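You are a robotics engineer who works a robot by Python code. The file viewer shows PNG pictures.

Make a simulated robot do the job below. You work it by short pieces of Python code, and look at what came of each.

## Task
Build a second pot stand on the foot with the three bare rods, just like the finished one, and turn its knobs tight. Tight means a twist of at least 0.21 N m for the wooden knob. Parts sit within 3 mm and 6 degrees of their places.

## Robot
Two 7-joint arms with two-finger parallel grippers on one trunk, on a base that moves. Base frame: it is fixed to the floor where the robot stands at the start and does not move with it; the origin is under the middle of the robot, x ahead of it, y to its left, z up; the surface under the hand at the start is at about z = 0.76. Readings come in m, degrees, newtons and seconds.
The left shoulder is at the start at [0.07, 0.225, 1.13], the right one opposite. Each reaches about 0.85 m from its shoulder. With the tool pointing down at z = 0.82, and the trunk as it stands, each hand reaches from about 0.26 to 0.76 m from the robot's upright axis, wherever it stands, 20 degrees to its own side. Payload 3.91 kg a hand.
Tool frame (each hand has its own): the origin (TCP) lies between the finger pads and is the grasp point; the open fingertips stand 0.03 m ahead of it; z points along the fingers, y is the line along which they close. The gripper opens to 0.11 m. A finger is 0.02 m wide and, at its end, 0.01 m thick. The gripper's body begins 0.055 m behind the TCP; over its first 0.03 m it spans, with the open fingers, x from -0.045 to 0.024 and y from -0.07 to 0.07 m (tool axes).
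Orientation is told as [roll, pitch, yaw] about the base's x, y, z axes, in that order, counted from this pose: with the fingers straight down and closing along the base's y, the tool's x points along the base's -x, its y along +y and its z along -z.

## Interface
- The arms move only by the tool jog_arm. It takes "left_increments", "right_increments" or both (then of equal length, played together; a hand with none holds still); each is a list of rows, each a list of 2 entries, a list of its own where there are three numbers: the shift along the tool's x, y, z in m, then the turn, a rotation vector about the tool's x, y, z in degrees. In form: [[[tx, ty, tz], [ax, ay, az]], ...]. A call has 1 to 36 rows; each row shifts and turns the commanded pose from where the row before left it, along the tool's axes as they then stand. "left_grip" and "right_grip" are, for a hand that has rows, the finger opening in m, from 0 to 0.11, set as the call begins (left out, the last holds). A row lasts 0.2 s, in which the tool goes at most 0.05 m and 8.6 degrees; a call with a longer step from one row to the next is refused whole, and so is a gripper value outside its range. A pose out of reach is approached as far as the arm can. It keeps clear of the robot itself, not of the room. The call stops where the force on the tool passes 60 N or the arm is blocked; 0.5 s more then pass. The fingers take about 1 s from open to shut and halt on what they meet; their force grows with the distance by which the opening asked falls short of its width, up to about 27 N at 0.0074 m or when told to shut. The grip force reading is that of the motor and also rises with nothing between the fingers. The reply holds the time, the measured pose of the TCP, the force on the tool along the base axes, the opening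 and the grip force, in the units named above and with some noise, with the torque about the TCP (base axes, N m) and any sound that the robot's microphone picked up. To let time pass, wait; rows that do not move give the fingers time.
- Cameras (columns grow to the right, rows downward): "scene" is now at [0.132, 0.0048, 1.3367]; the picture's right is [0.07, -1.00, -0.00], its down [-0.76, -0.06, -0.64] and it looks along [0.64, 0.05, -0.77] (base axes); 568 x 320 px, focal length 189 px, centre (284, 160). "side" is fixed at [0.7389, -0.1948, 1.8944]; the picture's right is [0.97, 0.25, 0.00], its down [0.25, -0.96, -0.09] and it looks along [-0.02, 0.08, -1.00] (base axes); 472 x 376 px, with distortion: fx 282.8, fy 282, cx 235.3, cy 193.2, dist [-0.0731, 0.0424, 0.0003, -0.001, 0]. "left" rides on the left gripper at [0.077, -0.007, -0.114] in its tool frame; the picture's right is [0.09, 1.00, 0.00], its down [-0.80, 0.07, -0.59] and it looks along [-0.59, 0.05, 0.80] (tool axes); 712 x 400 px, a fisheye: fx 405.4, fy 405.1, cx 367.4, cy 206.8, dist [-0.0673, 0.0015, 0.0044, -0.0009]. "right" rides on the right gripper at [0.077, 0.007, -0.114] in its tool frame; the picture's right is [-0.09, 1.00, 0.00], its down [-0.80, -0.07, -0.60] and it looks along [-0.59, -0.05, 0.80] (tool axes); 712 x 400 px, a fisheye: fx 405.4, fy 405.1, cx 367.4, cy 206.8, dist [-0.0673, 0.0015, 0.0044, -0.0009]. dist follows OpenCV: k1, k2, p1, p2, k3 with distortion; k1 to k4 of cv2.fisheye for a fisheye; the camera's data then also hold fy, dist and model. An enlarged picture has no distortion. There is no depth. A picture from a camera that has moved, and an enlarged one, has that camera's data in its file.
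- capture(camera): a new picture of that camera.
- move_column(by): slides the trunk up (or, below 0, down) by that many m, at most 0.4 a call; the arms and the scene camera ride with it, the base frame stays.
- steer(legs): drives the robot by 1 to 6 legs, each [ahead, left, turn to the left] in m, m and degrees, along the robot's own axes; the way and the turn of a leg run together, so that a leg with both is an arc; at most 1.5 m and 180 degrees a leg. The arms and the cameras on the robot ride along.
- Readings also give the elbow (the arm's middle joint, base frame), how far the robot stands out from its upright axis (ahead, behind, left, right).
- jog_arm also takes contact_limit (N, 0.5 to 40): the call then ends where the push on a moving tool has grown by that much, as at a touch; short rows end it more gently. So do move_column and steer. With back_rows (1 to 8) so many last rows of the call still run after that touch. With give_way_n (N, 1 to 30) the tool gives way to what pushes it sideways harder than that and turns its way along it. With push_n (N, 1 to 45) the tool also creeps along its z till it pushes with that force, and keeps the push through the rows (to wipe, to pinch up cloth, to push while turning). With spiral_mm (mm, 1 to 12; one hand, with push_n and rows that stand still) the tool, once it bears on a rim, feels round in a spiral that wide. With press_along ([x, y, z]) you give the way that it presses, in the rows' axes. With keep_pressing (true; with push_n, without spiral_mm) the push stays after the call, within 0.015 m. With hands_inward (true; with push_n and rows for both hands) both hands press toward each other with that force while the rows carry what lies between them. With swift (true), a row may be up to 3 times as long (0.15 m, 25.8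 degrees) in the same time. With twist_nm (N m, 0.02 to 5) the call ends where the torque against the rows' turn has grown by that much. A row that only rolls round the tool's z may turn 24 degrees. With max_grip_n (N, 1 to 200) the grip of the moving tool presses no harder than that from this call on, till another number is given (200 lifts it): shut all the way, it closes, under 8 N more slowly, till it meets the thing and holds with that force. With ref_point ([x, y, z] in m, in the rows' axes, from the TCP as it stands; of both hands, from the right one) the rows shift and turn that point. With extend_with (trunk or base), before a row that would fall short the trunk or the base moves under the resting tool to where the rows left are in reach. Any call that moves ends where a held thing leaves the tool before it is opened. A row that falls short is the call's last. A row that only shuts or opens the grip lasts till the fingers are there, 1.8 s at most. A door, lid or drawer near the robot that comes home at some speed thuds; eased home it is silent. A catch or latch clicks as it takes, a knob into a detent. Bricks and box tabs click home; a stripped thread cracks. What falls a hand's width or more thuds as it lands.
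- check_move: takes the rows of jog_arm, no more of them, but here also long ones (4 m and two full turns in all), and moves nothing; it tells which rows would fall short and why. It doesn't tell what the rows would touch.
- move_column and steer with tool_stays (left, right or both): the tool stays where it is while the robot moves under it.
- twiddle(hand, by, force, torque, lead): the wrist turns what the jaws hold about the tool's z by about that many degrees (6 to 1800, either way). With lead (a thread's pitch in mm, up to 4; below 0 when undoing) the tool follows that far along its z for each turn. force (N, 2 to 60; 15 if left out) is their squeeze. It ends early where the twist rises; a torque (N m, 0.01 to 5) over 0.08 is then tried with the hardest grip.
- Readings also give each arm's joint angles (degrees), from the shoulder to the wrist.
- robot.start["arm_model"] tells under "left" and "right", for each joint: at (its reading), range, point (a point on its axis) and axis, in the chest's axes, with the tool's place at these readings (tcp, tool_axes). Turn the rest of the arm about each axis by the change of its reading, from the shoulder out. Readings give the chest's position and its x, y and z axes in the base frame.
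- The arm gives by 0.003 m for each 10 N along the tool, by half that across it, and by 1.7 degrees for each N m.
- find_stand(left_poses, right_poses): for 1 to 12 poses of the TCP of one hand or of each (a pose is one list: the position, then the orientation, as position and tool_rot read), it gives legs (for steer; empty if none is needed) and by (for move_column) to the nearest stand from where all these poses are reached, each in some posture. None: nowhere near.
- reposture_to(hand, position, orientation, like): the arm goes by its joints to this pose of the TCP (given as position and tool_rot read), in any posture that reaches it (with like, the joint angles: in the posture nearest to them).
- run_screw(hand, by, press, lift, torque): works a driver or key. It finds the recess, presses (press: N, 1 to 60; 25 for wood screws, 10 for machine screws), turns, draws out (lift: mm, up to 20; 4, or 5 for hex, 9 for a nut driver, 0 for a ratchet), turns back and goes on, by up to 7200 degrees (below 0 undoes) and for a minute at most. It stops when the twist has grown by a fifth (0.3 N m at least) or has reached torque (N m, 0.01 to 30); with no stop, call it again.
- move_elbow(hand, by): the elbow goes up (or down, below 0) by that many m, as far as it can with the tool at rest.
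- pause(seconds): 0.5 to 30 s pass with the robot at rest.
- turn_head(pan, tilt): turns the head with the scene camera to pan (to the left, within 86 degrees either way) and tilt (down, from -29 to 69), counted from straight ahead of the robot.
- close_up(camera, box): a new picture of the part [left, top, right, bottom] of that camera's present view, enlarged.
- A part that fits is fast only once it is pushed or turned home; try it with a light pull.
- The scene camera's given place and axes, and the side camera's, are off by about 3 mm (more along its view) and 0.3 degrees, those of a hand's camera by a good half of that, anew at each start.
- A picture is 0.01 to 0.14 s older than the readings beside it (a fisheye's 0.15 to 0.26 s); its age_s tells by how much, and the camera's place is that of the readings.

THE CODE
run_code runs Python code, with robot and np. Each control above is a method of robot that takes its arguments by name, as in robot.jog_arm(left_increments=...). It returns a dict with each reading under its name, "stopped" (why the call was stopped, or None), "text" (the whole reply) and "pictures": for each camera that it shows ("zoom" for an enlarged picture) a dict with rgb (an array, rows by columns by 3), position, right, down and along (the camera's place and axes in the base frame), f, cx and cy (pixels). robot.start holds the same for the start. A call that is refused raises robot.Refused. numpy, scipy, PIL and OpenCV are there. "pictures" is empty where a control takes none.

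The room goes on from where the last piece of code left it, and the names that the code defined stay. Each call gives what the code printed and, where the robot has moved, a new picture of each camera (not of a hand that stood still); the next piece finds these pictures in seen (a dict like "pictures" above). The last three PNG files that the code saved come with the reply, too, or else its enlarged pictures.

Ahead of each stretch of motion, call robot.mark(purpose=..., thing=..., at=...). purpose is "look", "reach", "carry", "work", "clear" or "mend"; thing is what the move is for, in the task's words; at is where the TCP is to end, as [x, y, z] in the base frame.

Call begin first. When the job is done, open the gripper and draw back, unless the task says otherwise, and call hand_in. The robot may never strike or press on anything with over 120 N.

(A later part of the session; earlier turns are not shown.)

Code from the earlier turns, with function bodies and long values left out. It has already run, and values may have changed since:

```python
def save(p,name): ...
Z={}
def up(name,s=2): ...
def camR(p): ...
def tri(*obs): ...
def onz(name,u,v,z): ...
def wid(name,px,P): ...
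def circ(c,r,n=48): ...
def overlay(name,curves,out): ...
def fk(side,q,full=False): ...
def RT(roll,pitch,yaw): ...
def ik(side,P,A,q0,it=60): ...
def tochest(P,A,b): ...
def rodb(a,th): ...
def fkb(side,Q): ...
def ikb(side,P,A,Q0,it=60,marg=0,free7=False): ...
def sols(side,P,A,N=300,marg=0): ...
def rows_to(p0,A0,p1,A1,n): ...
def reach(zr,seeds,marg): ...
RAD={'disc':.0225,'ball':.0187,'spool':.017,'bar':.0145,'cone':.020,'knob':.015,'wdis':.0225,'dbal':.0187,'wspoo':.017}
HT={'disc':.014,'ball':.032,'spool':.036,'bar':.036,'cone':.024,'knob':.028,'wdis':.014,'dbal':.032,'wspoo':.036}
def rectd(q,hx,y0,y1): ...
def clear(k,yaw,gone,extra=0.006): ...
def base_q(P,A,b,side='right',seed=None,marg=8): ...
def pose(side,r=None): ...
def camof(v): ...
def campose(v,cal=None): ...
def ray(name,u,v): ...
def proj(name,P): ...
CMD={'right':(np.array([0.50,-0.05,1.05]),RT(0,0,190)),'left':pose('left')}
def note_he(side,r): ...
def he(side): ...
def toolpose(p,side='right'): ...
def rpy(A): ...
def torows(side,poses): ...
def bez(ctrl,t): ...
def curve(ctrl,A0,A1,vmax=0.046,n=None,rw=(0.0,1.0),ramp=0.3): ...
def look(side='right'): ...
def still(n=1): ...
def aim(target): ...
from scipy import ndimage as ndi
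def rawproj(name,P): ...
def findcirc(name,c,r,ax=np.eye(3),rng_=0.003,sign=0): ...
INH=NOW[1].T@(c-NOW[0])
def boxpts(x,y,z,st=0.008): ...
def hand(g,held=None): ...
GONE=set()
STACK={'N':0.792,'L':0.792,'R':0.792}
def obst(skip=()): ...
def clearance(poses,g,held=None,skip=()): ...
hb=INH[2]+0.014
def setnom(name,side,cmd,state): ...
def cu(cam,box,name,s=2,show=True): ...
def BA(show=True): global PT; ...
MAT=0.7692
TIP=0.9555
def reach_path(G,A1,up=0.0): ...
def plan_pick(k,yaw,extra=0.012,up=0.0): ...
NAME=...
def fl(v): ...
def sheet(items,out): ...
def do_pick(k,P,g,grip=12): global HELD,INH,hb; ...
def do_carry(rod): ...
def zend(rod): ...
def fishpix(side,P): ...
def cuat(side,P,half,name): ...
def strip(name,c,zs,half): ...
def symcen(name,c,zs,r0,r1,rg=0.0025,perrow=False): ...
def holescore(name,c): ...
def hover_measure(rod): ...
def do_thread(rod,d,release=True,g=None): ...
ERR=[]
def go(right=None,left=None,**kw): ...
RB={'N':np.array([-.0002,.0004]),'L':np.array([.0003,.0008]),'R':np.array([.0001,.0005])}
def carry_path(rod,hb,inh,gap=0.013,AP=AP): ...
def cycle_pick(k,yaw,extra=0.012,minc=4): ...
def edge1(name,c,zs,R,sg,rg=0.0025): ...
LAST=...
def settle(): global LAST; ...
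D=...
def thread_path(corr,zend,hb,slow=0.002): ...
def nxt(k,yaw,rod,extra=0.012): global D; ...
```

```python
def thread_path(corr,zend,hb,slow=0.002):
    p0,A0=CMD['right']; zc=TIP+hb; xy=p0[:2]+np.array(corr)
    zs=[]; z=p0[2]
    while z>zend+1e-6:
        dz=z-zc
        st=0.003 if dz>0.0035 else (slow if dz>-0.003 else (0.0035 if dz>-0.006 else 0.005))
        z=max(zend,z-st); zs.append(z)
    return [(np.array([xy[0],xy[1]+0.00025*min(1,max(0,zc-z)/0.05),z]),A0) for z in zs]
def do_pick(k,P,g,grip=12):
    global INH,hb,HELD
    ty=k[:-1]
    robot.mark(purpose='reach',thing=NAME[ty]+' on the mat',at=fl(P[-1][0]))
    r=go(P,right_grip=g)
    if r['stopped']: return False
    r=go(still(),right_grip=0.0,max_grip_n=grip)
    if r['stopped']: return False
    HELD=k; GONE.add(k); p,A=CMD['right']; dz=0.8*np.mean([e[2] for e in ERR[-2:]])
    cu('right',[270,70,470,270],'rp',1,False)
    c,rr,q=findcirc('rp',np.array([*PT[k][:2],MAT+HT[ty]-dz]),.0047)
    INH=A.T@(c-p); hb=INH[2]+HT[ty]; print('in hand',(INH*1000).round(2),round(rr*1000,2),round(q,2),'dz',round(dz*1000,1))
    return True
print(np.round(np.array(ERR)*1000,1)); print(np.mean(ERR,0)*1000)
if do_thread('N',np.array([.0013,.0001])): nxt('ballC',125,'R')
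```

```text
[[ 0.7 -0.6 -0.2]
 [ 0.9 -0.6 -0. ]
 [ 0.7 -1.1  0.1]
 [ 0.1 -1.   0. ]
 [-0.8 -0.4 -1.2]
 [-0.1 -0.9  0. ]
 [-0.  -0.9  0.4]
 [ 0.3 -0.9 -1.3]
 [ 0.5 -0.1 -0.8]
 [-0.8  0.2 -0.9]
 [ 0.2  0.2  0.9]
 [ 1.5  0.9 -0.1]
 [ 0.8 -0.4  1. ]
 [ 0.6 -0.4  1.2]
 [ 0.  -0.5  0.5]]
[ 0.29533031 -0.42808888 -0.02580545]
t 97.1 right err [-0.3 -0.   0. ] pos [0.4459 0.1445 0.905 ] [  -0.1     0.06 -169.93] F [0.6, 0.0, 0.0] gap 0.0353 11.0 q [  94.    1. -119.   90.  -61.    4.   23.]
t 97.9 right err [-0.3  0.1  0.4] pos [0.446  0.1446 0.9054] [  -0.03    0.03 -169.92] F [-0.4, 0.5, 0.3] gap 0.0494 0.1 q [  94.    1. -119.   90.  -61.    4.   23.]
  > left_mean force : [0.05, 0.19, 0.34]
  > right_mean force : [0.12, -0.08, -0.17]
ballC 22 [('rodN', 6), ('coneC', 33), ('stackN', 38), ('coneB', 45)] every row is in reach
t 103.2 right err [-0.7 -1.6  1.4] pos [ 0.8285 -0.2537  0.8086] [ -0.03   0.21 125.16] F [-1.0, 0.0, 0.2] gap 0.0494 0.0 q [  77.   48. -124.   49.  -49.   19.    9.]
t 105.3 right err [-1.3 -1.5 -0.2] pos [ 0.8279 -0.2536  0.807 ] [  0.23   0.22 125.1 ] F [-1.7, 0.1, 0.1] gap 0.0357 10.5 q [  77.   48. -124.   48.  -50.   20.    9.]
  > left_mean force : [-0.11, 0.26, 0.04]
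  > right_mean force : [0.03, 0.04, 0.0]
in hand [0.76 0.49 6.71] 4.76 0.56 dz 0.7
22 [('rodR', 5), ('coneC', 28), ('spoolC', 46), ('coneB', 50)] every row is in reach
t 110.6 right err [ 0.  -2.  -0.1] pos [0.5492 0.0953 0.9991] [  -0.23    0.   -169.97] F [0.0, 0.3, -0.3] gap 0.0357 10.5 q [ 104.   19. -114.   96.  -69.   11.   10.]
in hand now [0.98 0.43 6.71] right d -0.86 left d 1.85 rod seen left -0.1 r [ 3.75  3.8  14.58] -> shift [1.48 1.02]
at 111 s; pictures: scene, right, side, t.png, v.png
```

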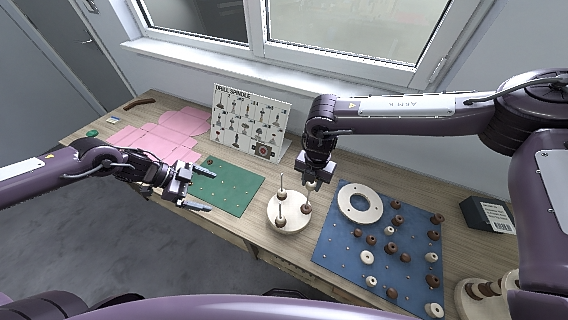

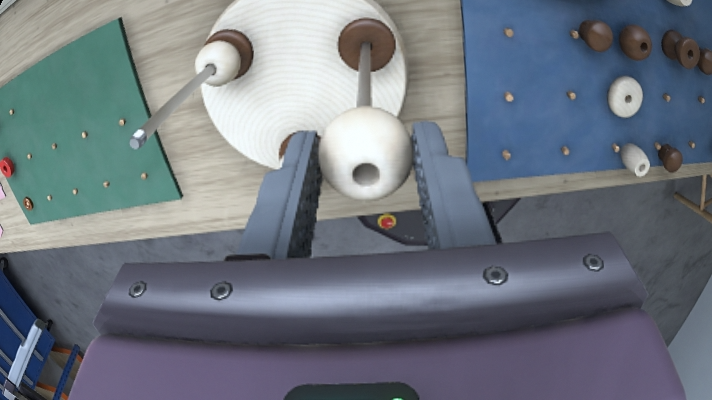

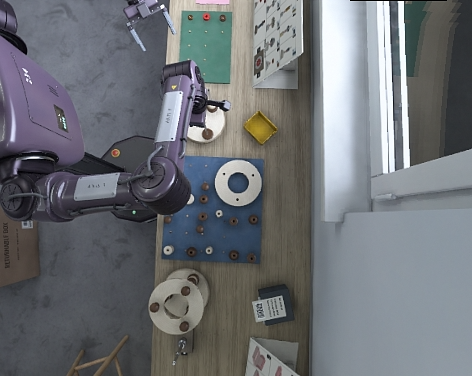

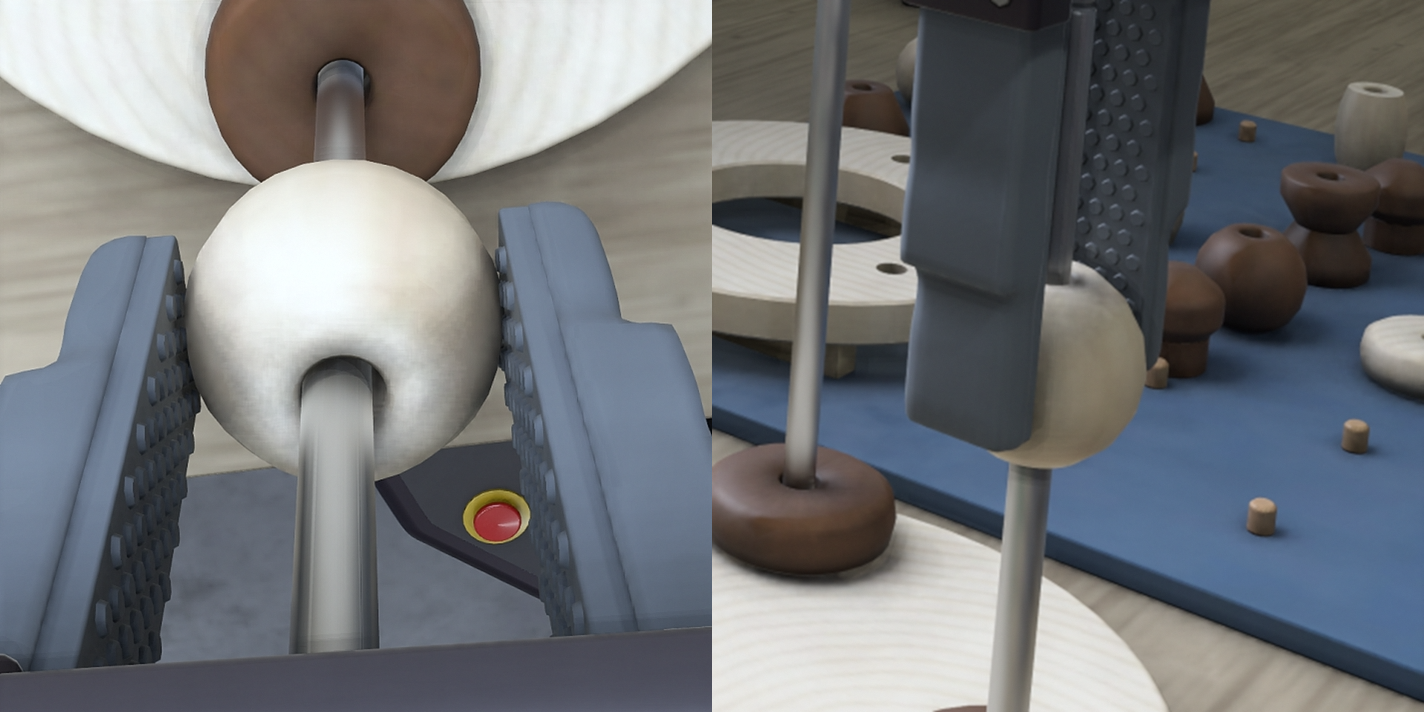

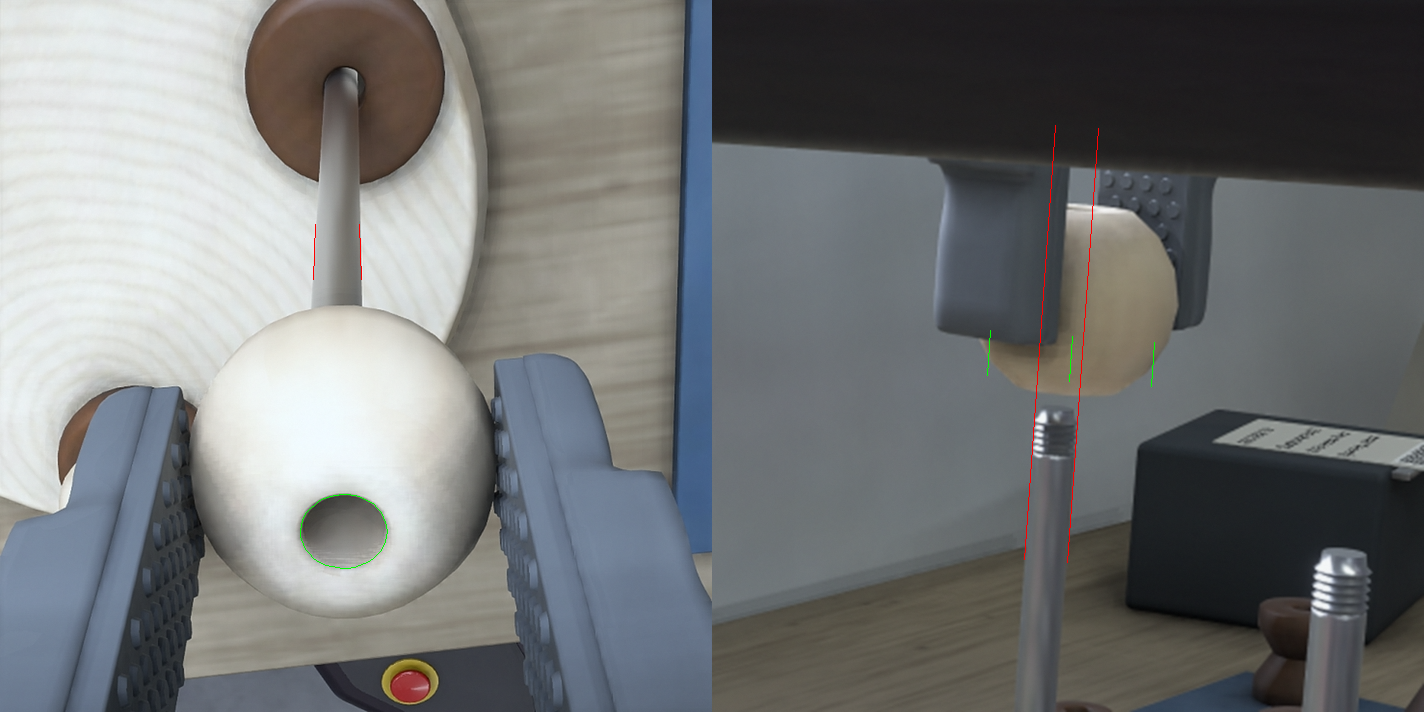

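```python
for k in RB: RB[k]=RB[k]+[0.0005,0.0001]
cu('scene',[290,190,460,320],'sc',2,False)
if do_thread('R',np.array([.0013,.0009])):
    cu('left',[280,10,450,180],'l9',1,False)
    for y in (100,110,120,130,140): print(y,clear('spoolA',y,GONE))
    nxt('spoolA',115,'L')
```

```text
t 116.0 right err [-0.7 -1.  -0.4] pos [0.5498 0.0975 0.9046] [  -0.02   -0.23 -170.03] F [-0.7, 0.3, 0.2] gap 0.0357 10.5 q [  94.   15. -120.   88.  -60.    4.    7.]
t 116.8 right err [-0.2 -1.  -0.1] pos [0.5502 0.0974 0.9049] [   0.12   -0.23 -170.1 ] F [0.3, -0.2, 0.6] gap 0.0497 0.0 q [  94.   15. -120.   88.  -61.    4.    7.]
  > left_mean force : [-0.08, 0.15, 0.24]
  > right_mean force : [-0.59, 0.07, -0.33]
100 (np.float64(0.013000082179210433), 'barB')
110 (np.float64(0.014185240299204883), 'barB')
120 (np.float64(0.014052678500254266), 'barB')
130 (np.float64(0.012966844534926308), 'barB')
140 (np.float64(0.008529521829779015), 'knobB')
spoolA 24 [('rodR', 5), ('barB', 14), ('knobB', 21), ('rodL', 37)] every row is in reach
t 122.7 right err [ 0.1 -1.3  0.7] pos [ 0.6166 -0.2266  0.8219] [  0.12  -0.13 114.98] F [0.1, -0.2, 0.0] gap 0.0459 0.0 q [  79.   72. -121.  105.  -50.  -13.   38.]
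t 124.4 right err [0.2 0.2 0.6] pos [ 0.6167 -0.2252  0.8218] [  0.06  -0.06 114.94] F [-0.2, 0.7, -0.9] gap 0.0329 10.1 q [  79.   72. -121.  105.  -50.  -13.   38.]
  > left_mean force : [0.1, -0.13, -0.11]
  > right_mean force : [0.14, -0.13, 0.38]
in hand [-0.71  0.38 16.43] 4.71 0.76 dz 0.4
24 [('rodL', 5), ('knobB', 18), ('barB', 19), ('dball', 32)] every row is in reach
t 129.6 right err [-2.  -0.3 -0.9] pos [0.5377 0.2113 1.0121] [   0.07    0.16 -170.03] F [-0.4, -0.8, -0.3] gap 0.0329 10.0 q [ 105.   -4. -119.   69.  -67.   24.    8.]
in hand now [-0.6   0.36 16.43] right d 0.29 left d -0.35 rod seen left -0.05 r [ 3.7   3.75 16.88] -> shift [-0.15 -0.31]
at 130 s; pictures: scene, right, side, t.png, v.png
```

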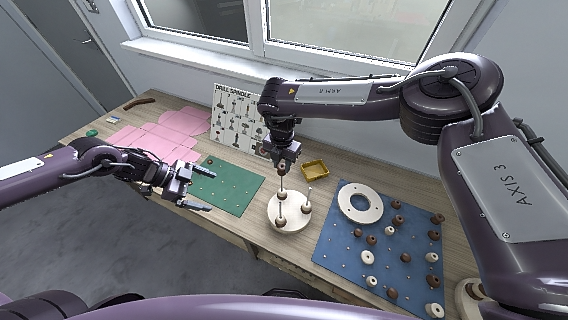

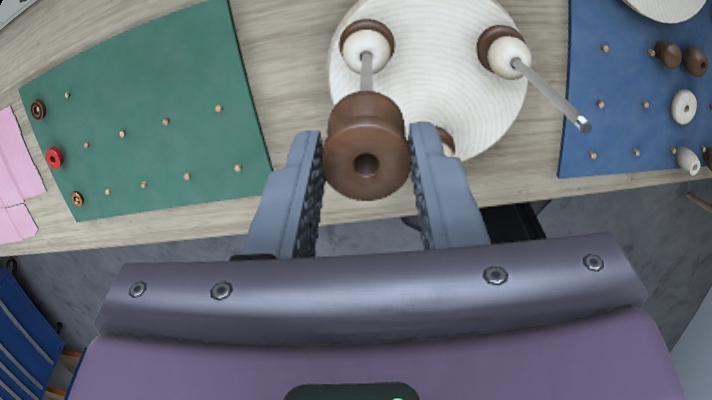

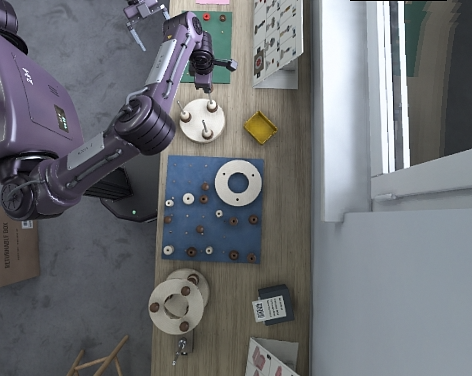

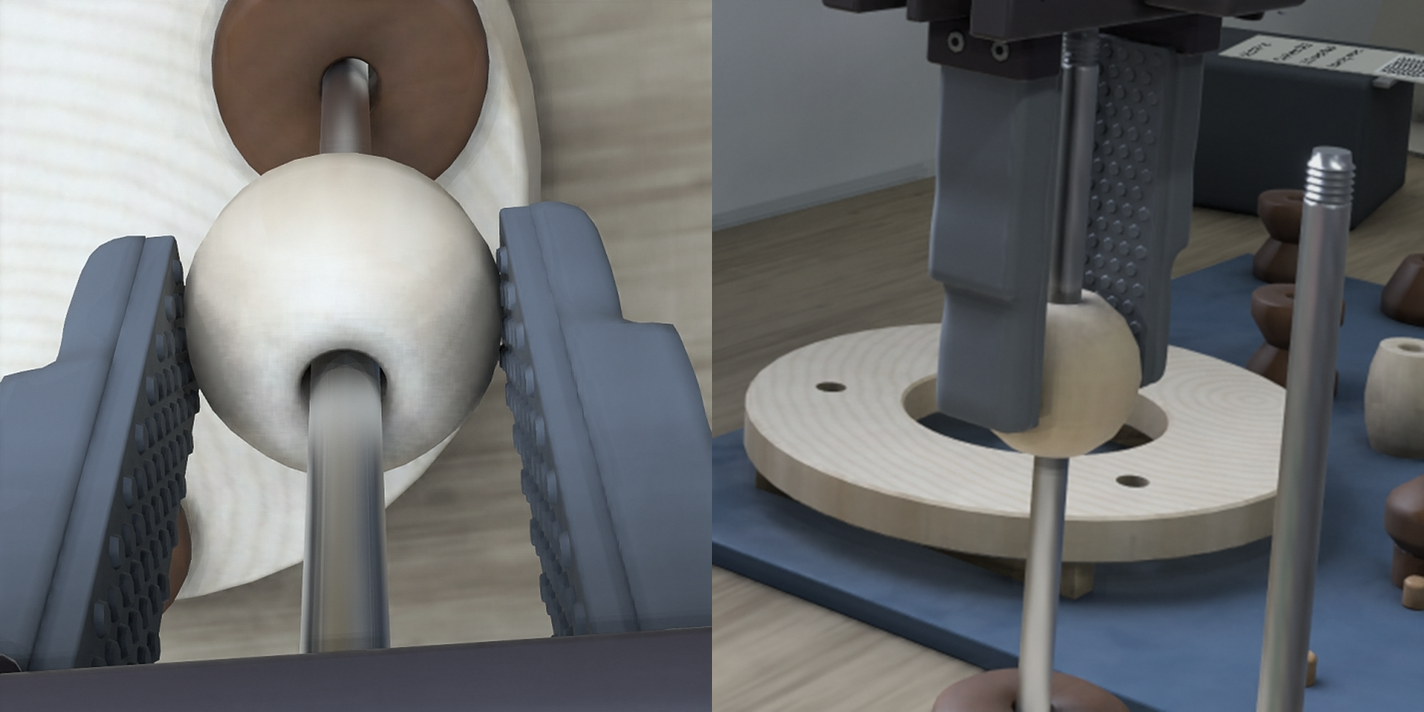

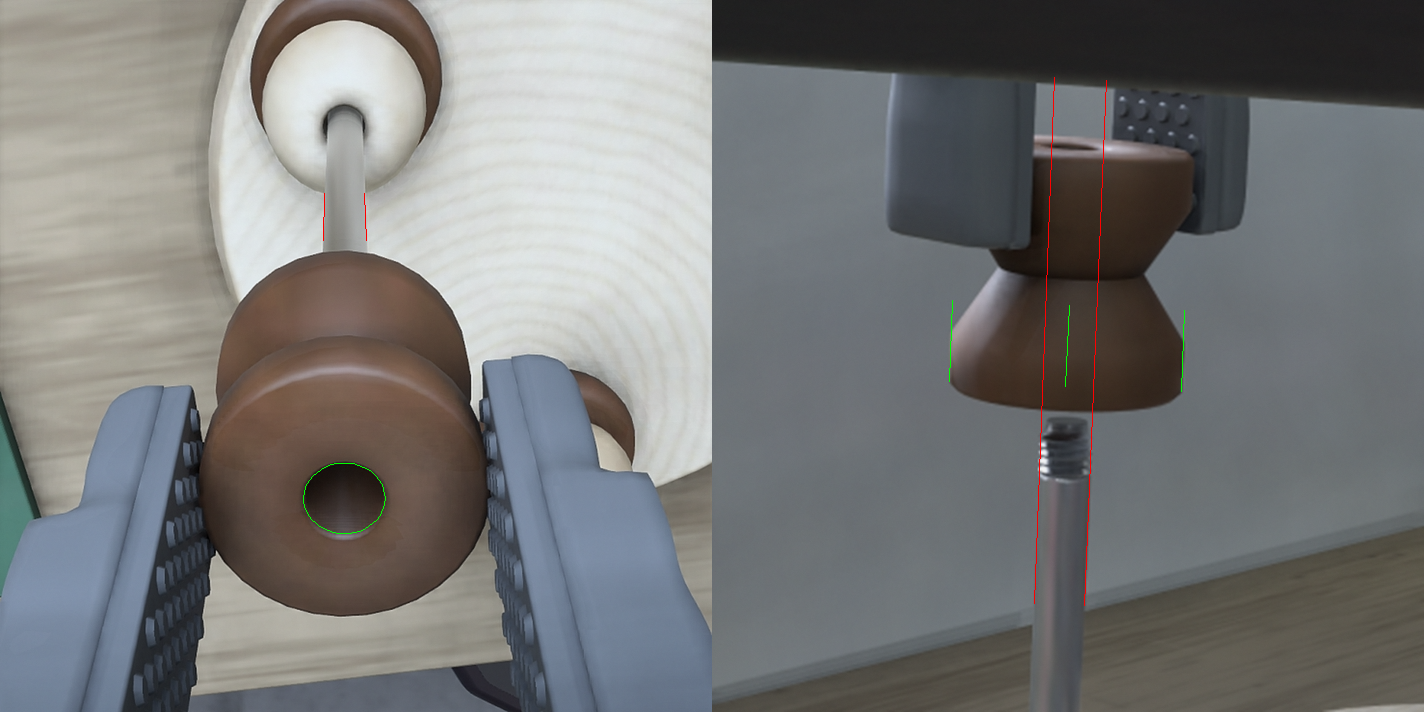

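```python
if do_thread('L',D): nxt('spoolB',145,'N')
```

```text
t 135.9 right err [-0.1 -1.3  0.3] pos [0.5395 0.2102 0.9053] [  -0.03    0.22 -170.04] F [-1.1, 2.3, -0.5] gap 0.0329 10.1 q [  93.   -8. -125.   61.  -59.   18.    6.]
t 136.9 right err [-0.2 -1.6  0.6] pos [0.5394 0.21   0.9056] [   0.05    0.19 -170.04] F [1.1, -0.5, 0.1] gap 0.0457 0.0 q [  93.   -8. -125.   61.  -60.   18.    6.]
  > left_mean force : [0.06, -0.19, -0.09]
  > right_mean force : [-0.19, 0.69, 0.05]
spoolB 20 [('stackL', 2), ('rodL', 6), ('coneC', 27), ('ring', 30)] every row is in reach
NOT RUN
at 137 s; pictures: scene, right, side, t.png
```

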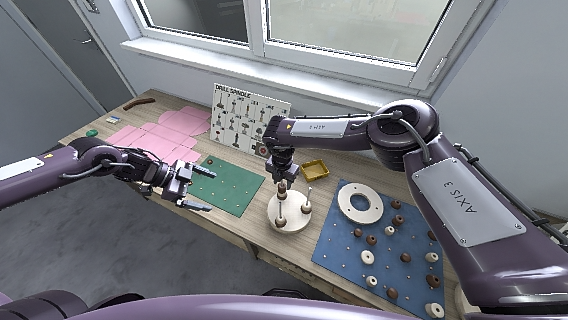

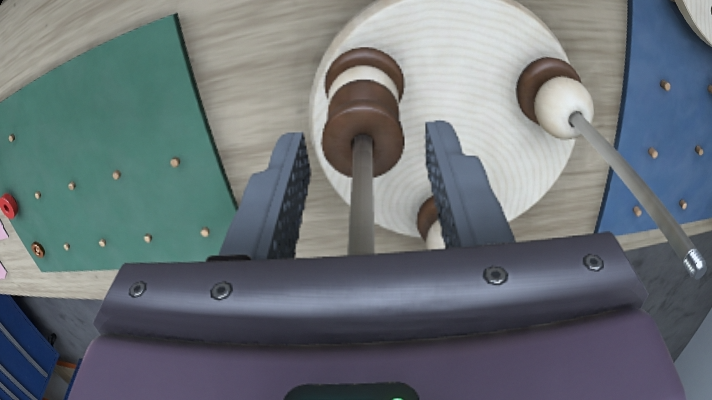

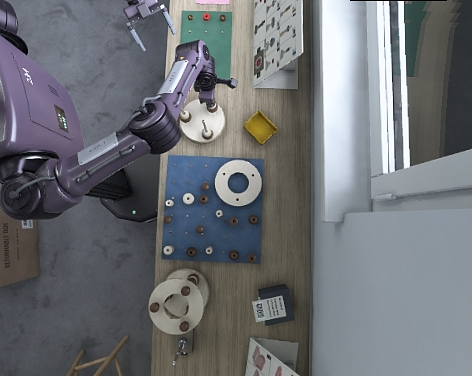

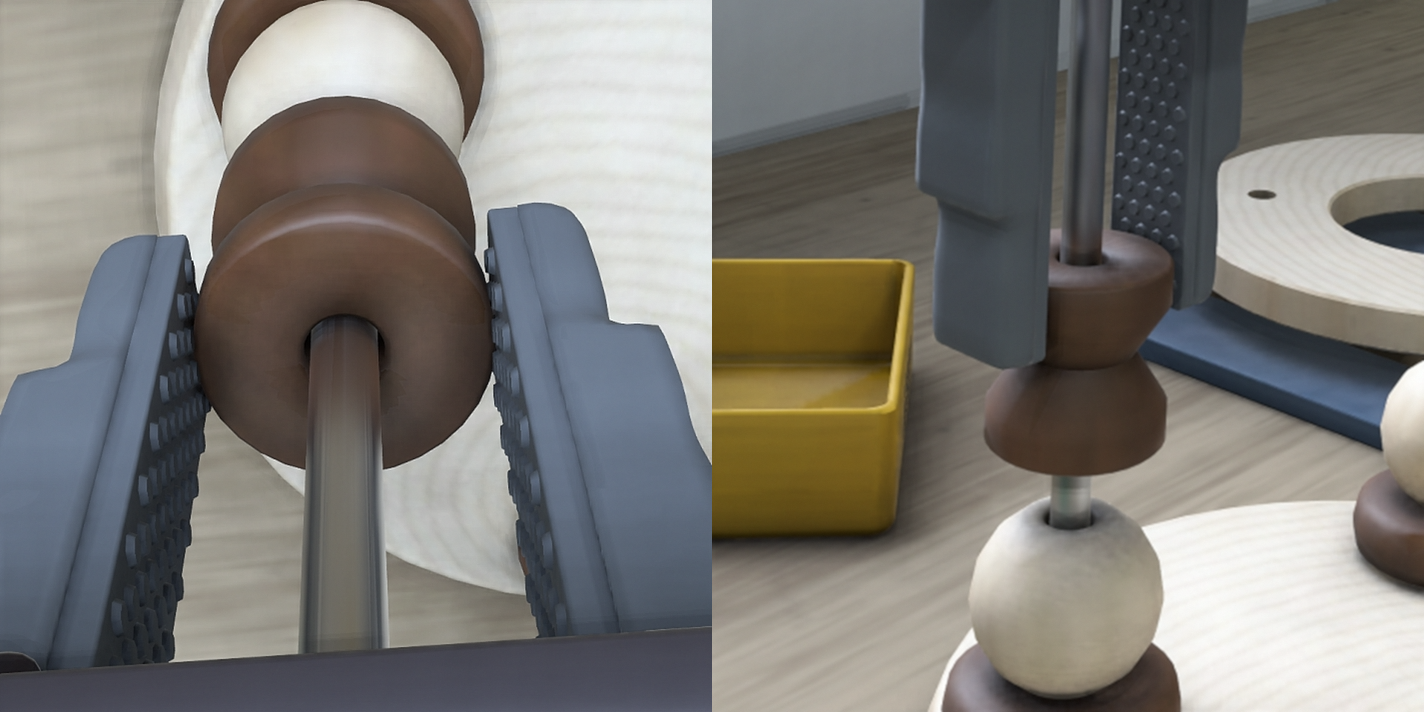

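```python
def obst(skip=()):
    O=[('model',.625,-.531,.093,.95),('modelknob',.625,-.531,.083,.98),('foot',.5111,.150,.093,.792)]
    if 'ring' not in GONE: O.append(('ring',.716,-.0622,.0915,.7965))
    for k in PT:
        if k[:-1] in RAD and k not in GONE: O.append((k,PT[k][0],PT[k][1],RAD[k[:-1]],MAT+HT[k[:-1]]+.001))
    for k in STACK:
        O+=[('rod'+k,*PT['tip'+k][:2],.004,TIP)]; z=.792
        for ty in ('disc','ball','spool','bar','cone'):
            z+=HT[ty]
            if z<STACK[k]+.002: O.append((ty+'@'+k,*PT['tip'+k][:2],RAD[ty],z))
    return [o for o in O if o[0] not in skip]
nxt('spoolB',145,'N')
```

```text
spoolB 20 [('spool@L', 5), ('rodL', 6), ('coneC', 27), ('ring', 30)] every row is in reach
t 141.7 right err [-0.8 -1.6 -1.6] pos [ 0.7358 -0.2147  0.8196] [ -0.16  -0.09 144.98] F [0.1, 0.2, 0.1] gap 0.0457 0.1 q [  85.   59. -126.   80.  -50.    4.    2.]
t 143.1 right err [ 0.5 -3.   0.2] pos [ 0.7371 -0.216   0.8214] [  0.    -0.14 144.96] F [-0.7, -1.1, 2.5] gap 0.0333 10.5 q [  85.   59. -126.   80.  -50.    4.    2.]
  > left_mean force : [0.08, 0.02, 0.15]
  > right_mean force : [-0.21, -0.1, 0.38]
in hand [-0.21  0.35 15.69] 4.73 0.73 dz -0.3
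21 [('rodN', 5), ('coneC', 31), ('barB', 31), ('ring', 34)] every row is in reach
t 148.4 right err [-1.1 -1.9 -0.2] pos [0.4447 0.1425 1.012 ] [   0.12   -0.27 -169.97] F [0.6, -0.1, -1.1] gap 0.0333 10.6 q [ 107.    4. -112.   98.  -67.   14.   27.]
in hand now [-0.05  0.35 15.69] right d -1.17 left d 2.1 rod seen left 0.15 r [ 3.85  3.85 16.95] -> shift [1.54 1.32]
at 149 s; pictures: scene, right, side, v.png
```

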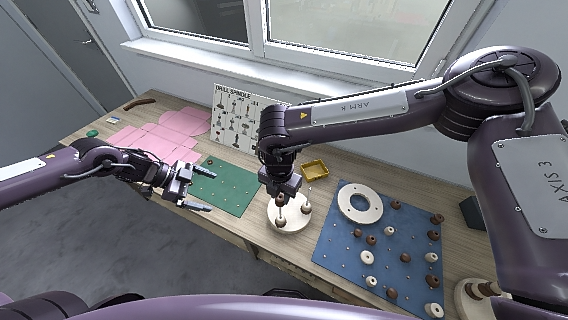

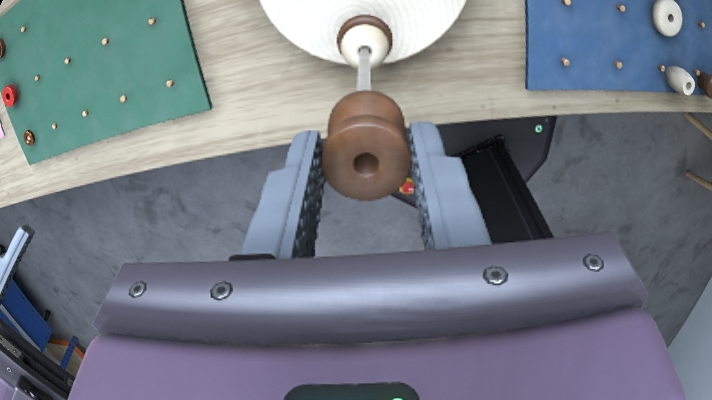

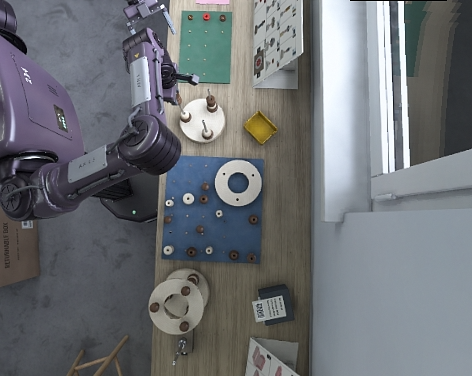

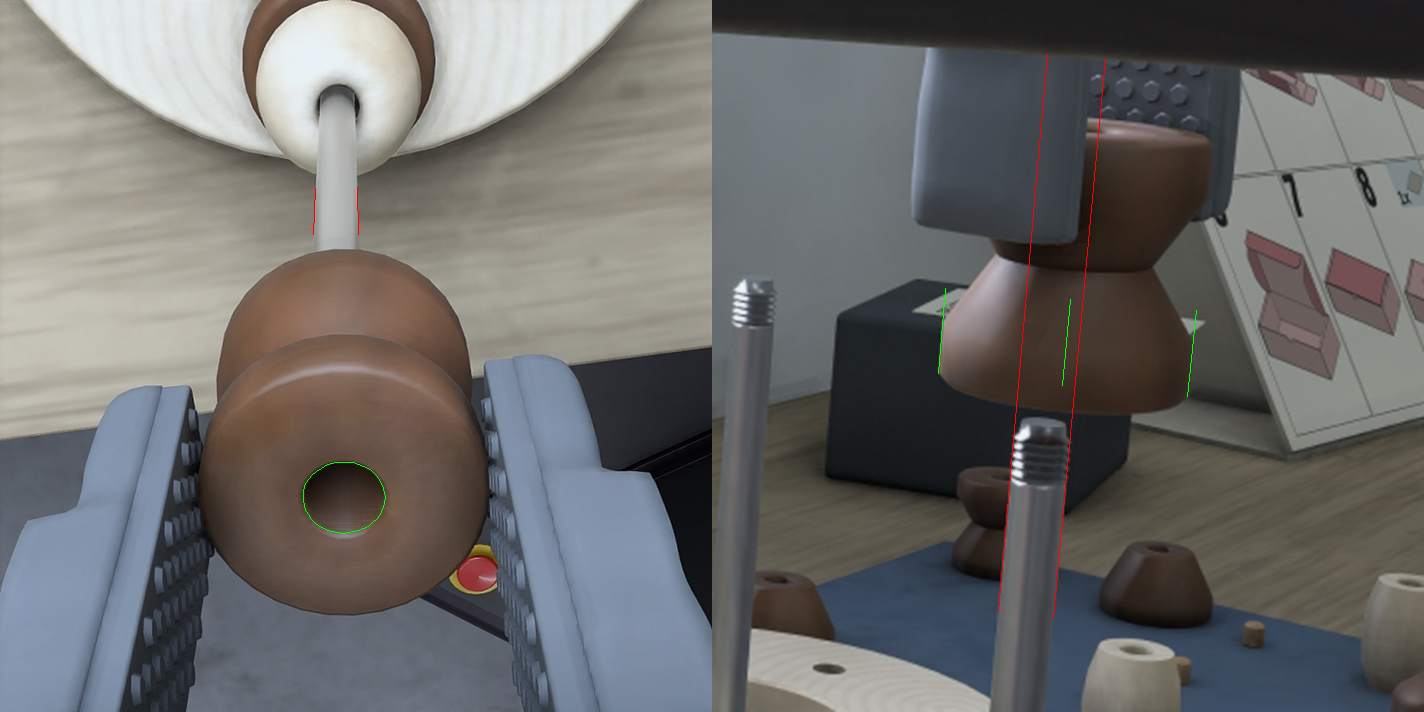

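```python
def retrack():
    e=np.mean(ERR[-5:],0)-[.0003,-.0004,0]; e*=0.7; p,A=CMD['right']; CMD['right']=(p+e,A)
    for i in range(len(ERR)): ERR[i]=ERR[i]-e
    print('retrack',(e*1000).round(2))
if do_thread('N',D): retrack(); nxt('spoolC',165,'R')
```

```text
t 154.1 right err [-1.8 -1.1 -1.2] pos [0.4456 0.1448 0.9038] [  -0.02    0.1  -170.1 ] F [0.2, -0.4, -0.5] gap 0.0333 9.9 q [  96.   -0. -121.   90.  -59.    5.   24.]
t 154.8 right err [-1.7 -1.  -1. ] pos [0.4456 0.1449 0.904 ] [   0.06    0.06 -170.09] F [-0.7, 0.6, 0.0] gap 0.0465 0.0 q [  96.   -0. -121.   90.  -59.    5.   24.]
  > left_mean force : [0.21, -0.22, 0.26]
  > right_mean force : [-0.1, 0.18, 0.03]
retrack [-0.92 -1.   -0.27]
spoolC 23 [('spool@N', 5), ('rodN', 5), ('coneB', 33), ('ball@N', 38)] every row is in reach
t 160.6 right err [ 0.6 -2.1  0.4] pos [ 0.8397 -0.3357  0.8216] [  0.05  -0.01 165.02] F [0.1, -0.2, 0.1] gap 0.0465 0.2 q [  77.   54. -125.   44.  -49.   24.  -39.]
t 162.3 right err [-0.2 -2.2 -0.8] pos [ 0.8389 -0.3358  0.8204] [ -0.03   0.   164.92] F [0.4, -0.3, 0.4] gap 0.0328 10.9 q [  76.   54. -125.   44.  -49.   25.  -39.]
  > left_mean force : [0.15, 0.02, -0.01]
  > right_mean force : [-0.14, 0.02, 0.38]
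in hand [-0.06  0.35 15.97] 4.81 0.73 dz -0.0
22 [('rodR', 5), ('coneB', 31), ('rodL', 86), ('rodN', 93)] every row is in reach
t 167.8 right err [-0.3 -1.7  0. ] pos [0.5502 0.0957 1.0125] [  -0.11   -0.1  -170.11] F [0.2, -0.2, -0.2] gap 0.0328 10.2 q [ 106.   20. -114.   96.  -70.   13.   10.]
in hand now [ 0.22  0.34 15.97] right d -0.42 left d -0.55 rod seen left -0.2 r [ 3.6   3.8  16.88] -> shift [-0.98  0.28]
at 168 s; pictures: scene, right, side, t.png, v.png
```

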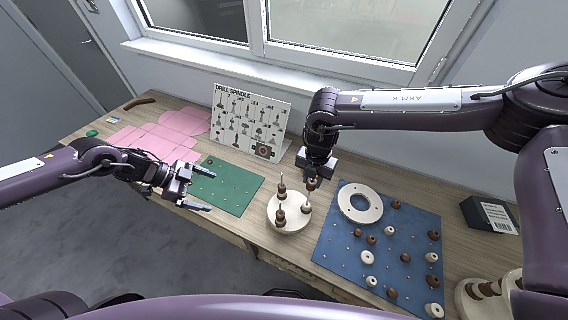

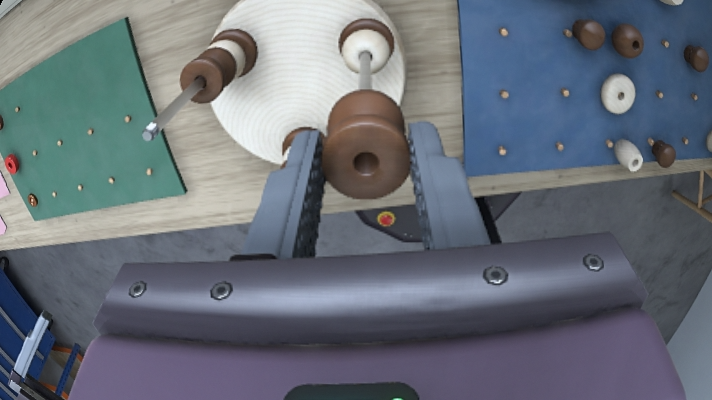

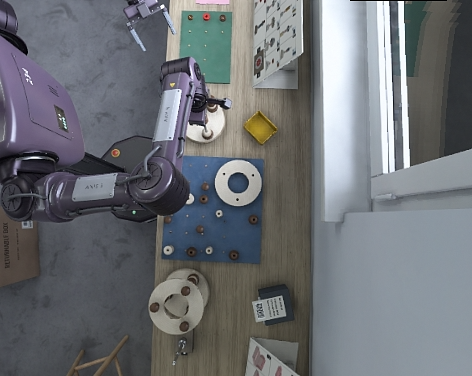

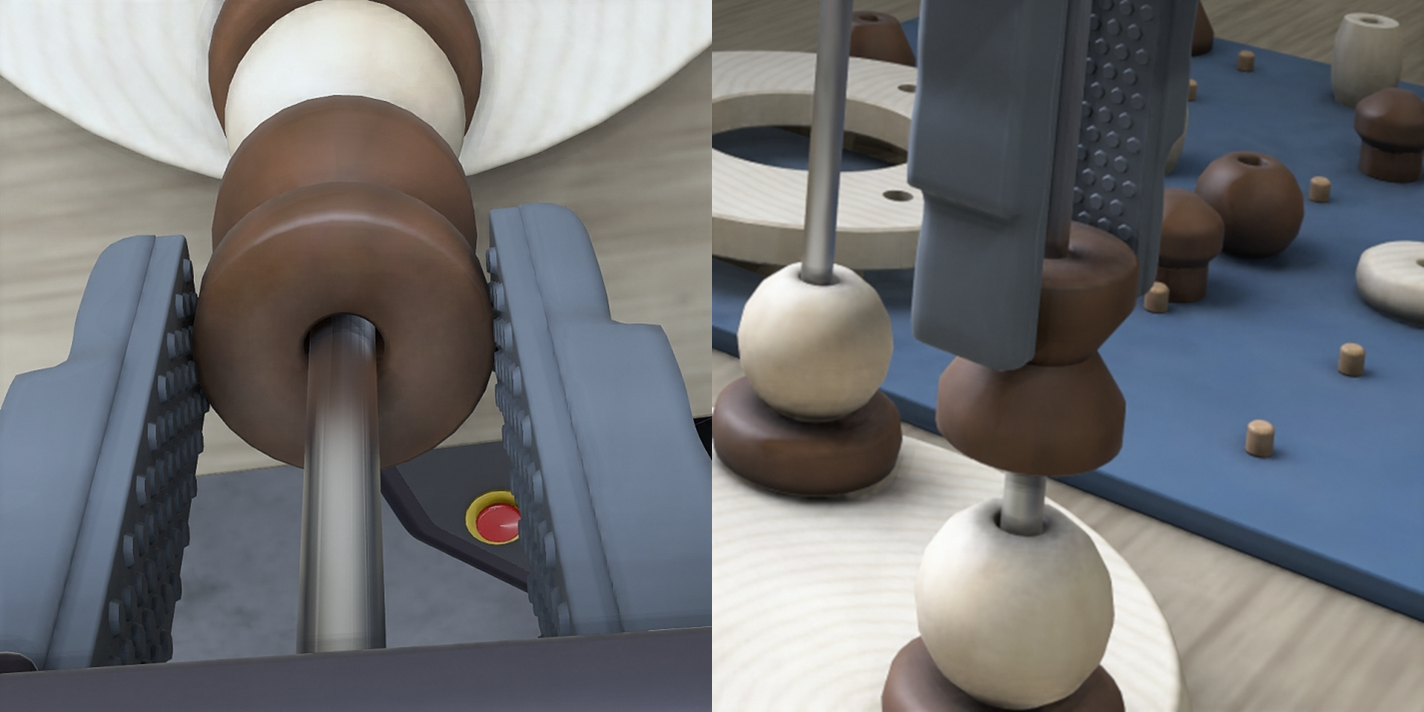

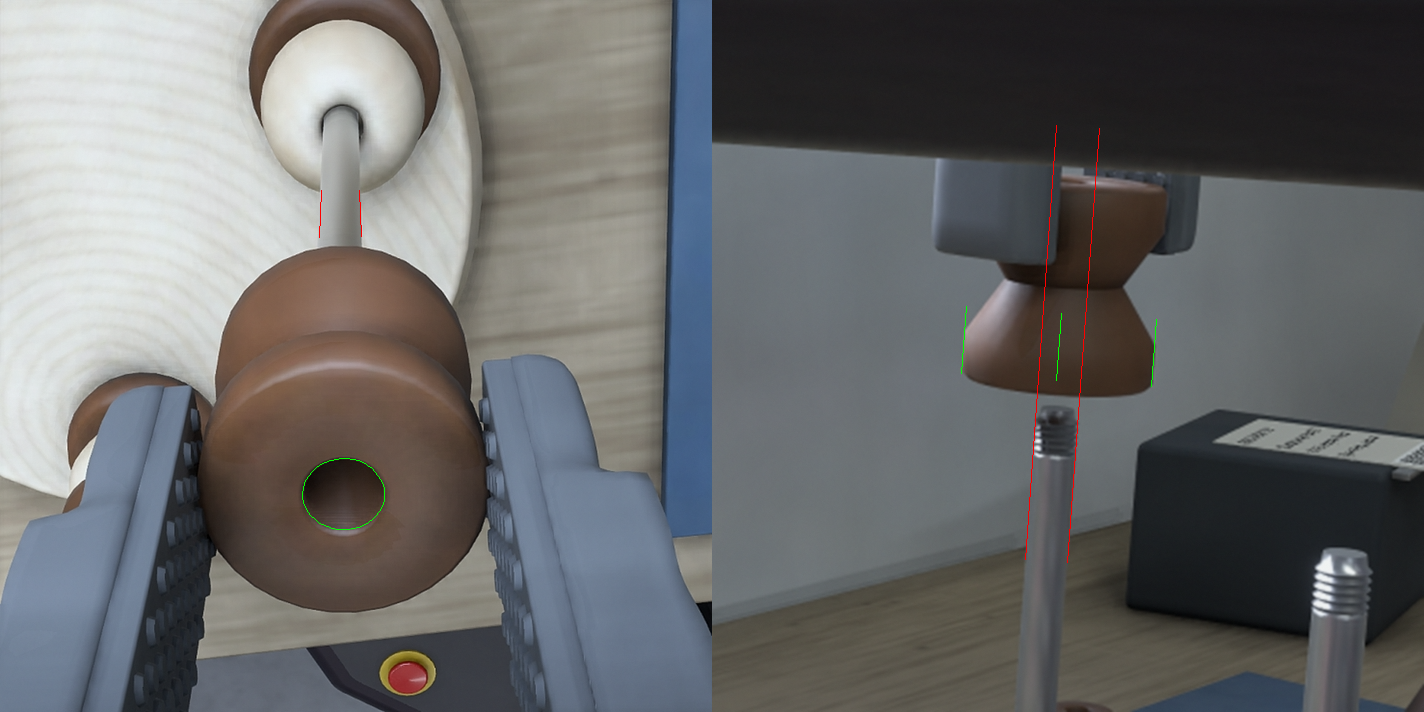

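```python
if do_thread('R',D*0.9): retrack(); nxt('barA',165,'L')
```

```text
t 173.5 right err [ 1.  -2.  -0.2] pos [0.5506 0.0959 0.9048] [   0.08   -0.1  -169.95] F [-1.4, -0.1, 0.4] gap 0.0328 10.5 q [  93.   16. -119.   88.  -62.    4.    6.]
t 174.2 right err [ 2.1 -0.5 -1.6] pos [0.5517 0.0974 0.9034] [   0.11   -0.14 -170.01] F [0.0, -0.2, -0.5] gap 0.046 0.1 q [  93.   16. -119.   88.  -62.    4.    6.]
  > left_mean force : [-0.01, 0.22, -0.29]
  > right_mean force : [0.05, 0.26, 0.06]
retrack [ 0.3  -0.79 -0.24]
barA 16 [('spool@R', 4), ('rodR', 6), ('knobA', 13), ('wdisc', 25)] every row is in reach
t 178.5 right err [0.7 0.2 1.3] pos [ 0.4766 -0.2077  0.8095] [ -0.05  -0.01 164.84] F [-0.2, -0.5, 1.0] gap 0.0411 0.0 q [  72.   69. -127.  123.  -44.  -32.    1.]
t 180.1 right err [ 0.3 -0.4  0.9] pos [ 0.4762 -0.2083  0.8091] [ -0.04   0.05 164.85] F [0.0, -0.8, 1.3] gap 0.0275 9.4 q [  72.   69. -127.  123.  -44.  -32.    1.]
  > left_mean force : [0.07, 0.03, -0.04]
  > right_mean force : [-0.18, -0.03, 0.0]
in hand [0.81 0.23 4.16] 4.84 0.44 dz 1.2
20 [('rodL', 5), ('knobA', 19), ('wdisc', 28), ('rodR', 37)] every row is in reach
t 185.2 right err [ 1.5 -0.6 -0.7] pos [0.5398 0.2106 0.9999] [   0.11    0.16 -169.99] F [0.3, 0.0, 0.2] gap 0.0275 10.1 q [ 102.   -4. -116.   67.  -69.   21.    6.]
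in hand now [0.92 0.42 4.16] right d -0.36 left d -0.45 rod seen left -0.05 r [ 3.75  3.7  12.5 ] -> shift [-0.99  0.21]
at 186 s; pictures: scene, right, side, t.png, v.png
```

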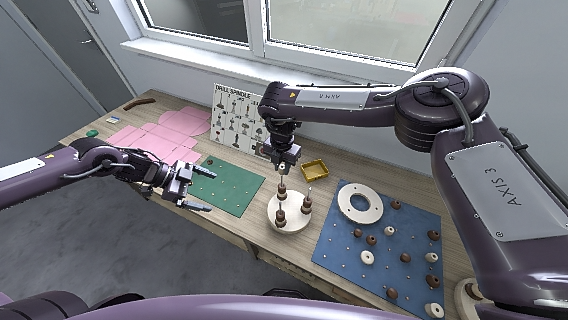

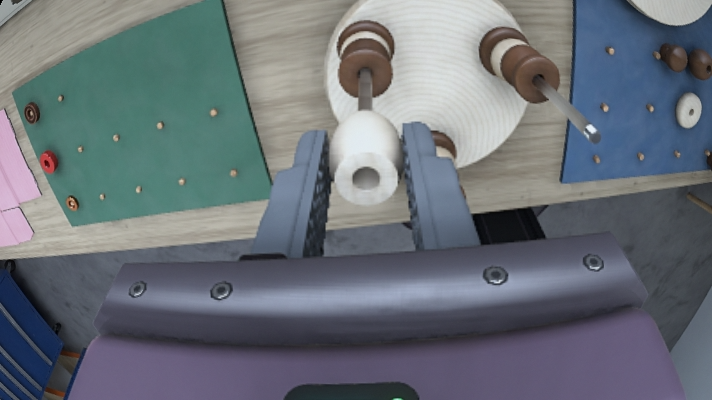

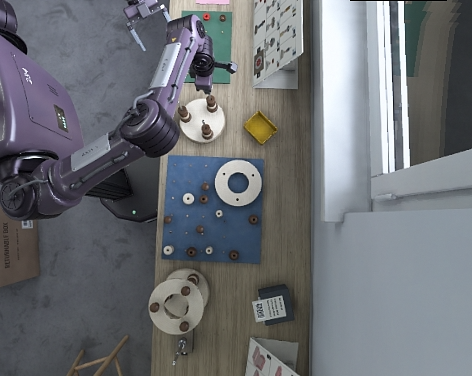

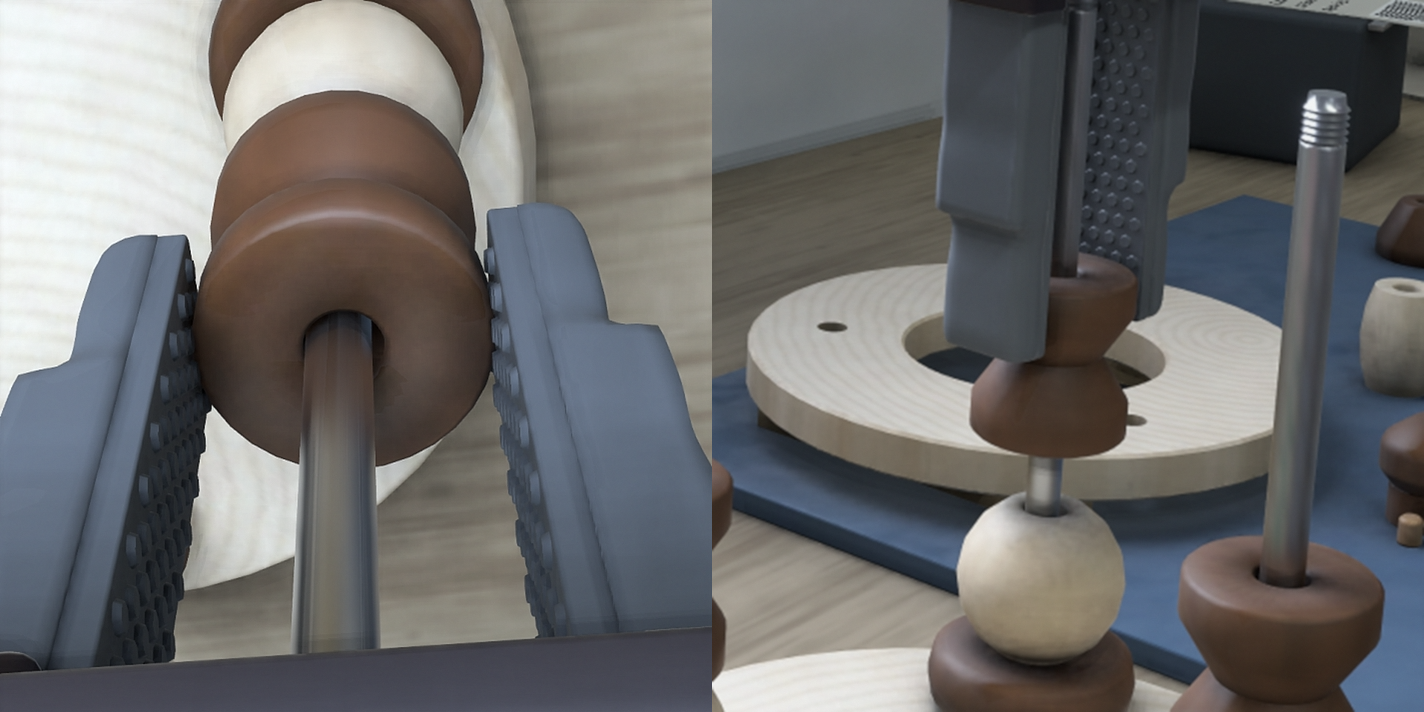

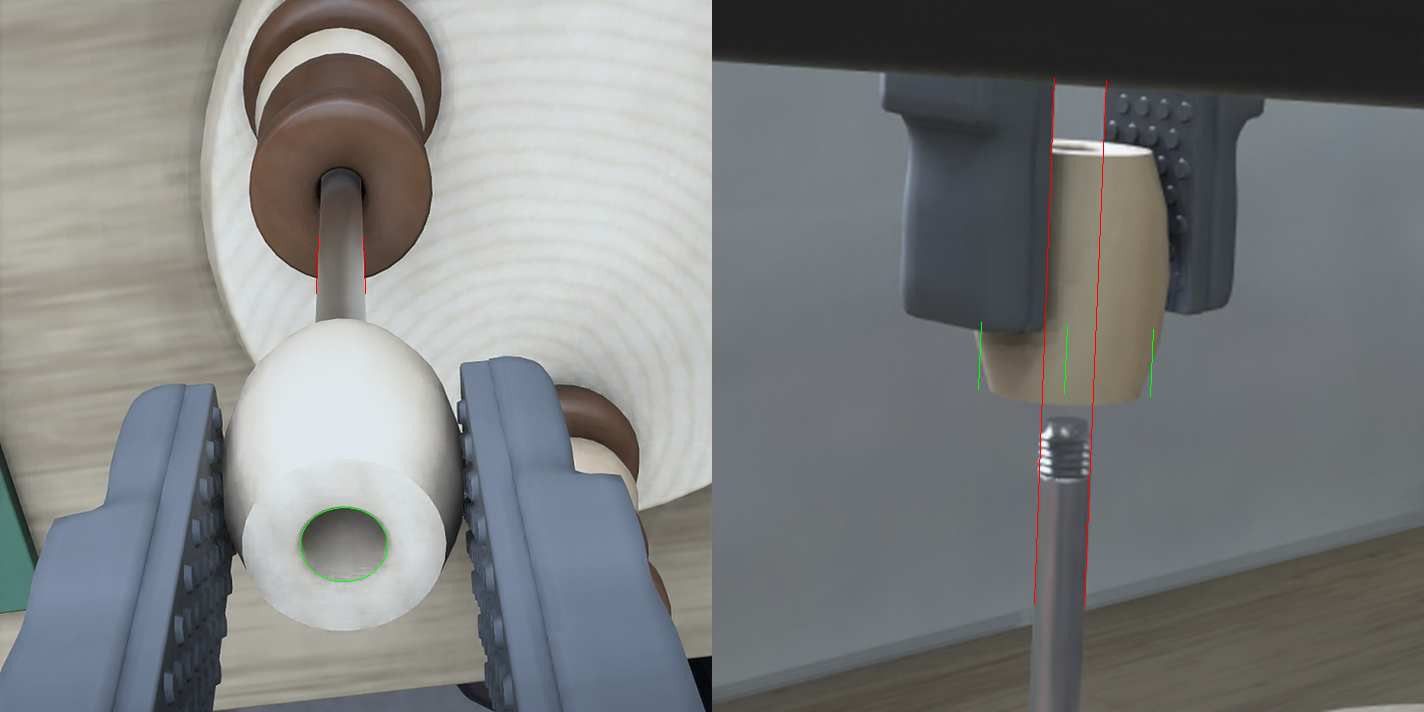

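```python
def zend(rod): return max(TIP-0.0505,STACK[rod]+hb+0.002)
if do_thread('L',D*0.9): retrack(); nxt('barB',155,'N')
```

```text
t 190.0 right err [ 1.4 -1.6  0.1] pos [0.5388 0.21   0.9162] [   0.15    0.05 -169.92] F [0.2, 0.2, 0.3] gap 0.0275 10.3 q [  93.   -7. -122.   61.  -62.   18.    5.]
t 190.7 right err [-0.5  0.6  0.9] pos [0.5369 0.2122 0.917 ] [   0.17    0.04 -169.88] F [1.1, 0.4, -0.2] gap 0.0416 0.0 q [  93.   -7. -122.   60.  -62.   18.    5.]
  > left_mean force : [0.04, -0.02, 0.23]
  > right_mean force : [-0.33, -0.36, -0.26]
retrack [0.44 0.17 0.22]
barB 19 [('bar@L', 4), ('rodL', 10), ('spool@L', 14), ('ring', 15)] every row is in reach
t 195.5 right err [ 2.4 -1.1 -0.3] pos [ 0.6771 -0.2     0.8079] [ -0.09  -0.17 155.01] F [0.2, 0.4, -0.1] gap 0.0416 0.1 q [  83.   61. -126.   91.  -48.   -4.   -2.]
t 196.9 right err [ 1.4 -0.3 -0.5] pos [ 0.6761 -0.1993  0.8077] [  0.17  -0.25 155.04] F [-0.7, 0.2, 2.8] gap 0.0279 9.8 q [  83.   61. -125.   91.  -48.   -4.   -2.]
  > left_mean force : [-0.06, 0.11, -0.09]
  > right_mean force : [0.1, -0.05, 0.42]
in hand [-0.91  0.28  2.77] 4.9 0.51 dz -0.2
19 [('rodN', 5), ('ring', 21), ('knobB', 49), ('dball', 49)] every row is in reach
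t 201.7 right err [ 0.1  0.9 -1.3] pos [0.4466 0.1453 0.998 ] [  -0.02   -0.03 -170.04] F [-0.3, -0.1, 0.7] gap 0.0278 9.8 q [ 104.    4. -112.   97.  -68.   11.   26.]
in hand now [-0.56  0.3   2.77] right d 0.68 left d 0.0 rod seen left 0.15 r [ 3.8   3.9  12.72] -> shift [ 0.45 -0.6 ]
at 202 s; pictures: scene, right, side, t.png, v.png
```

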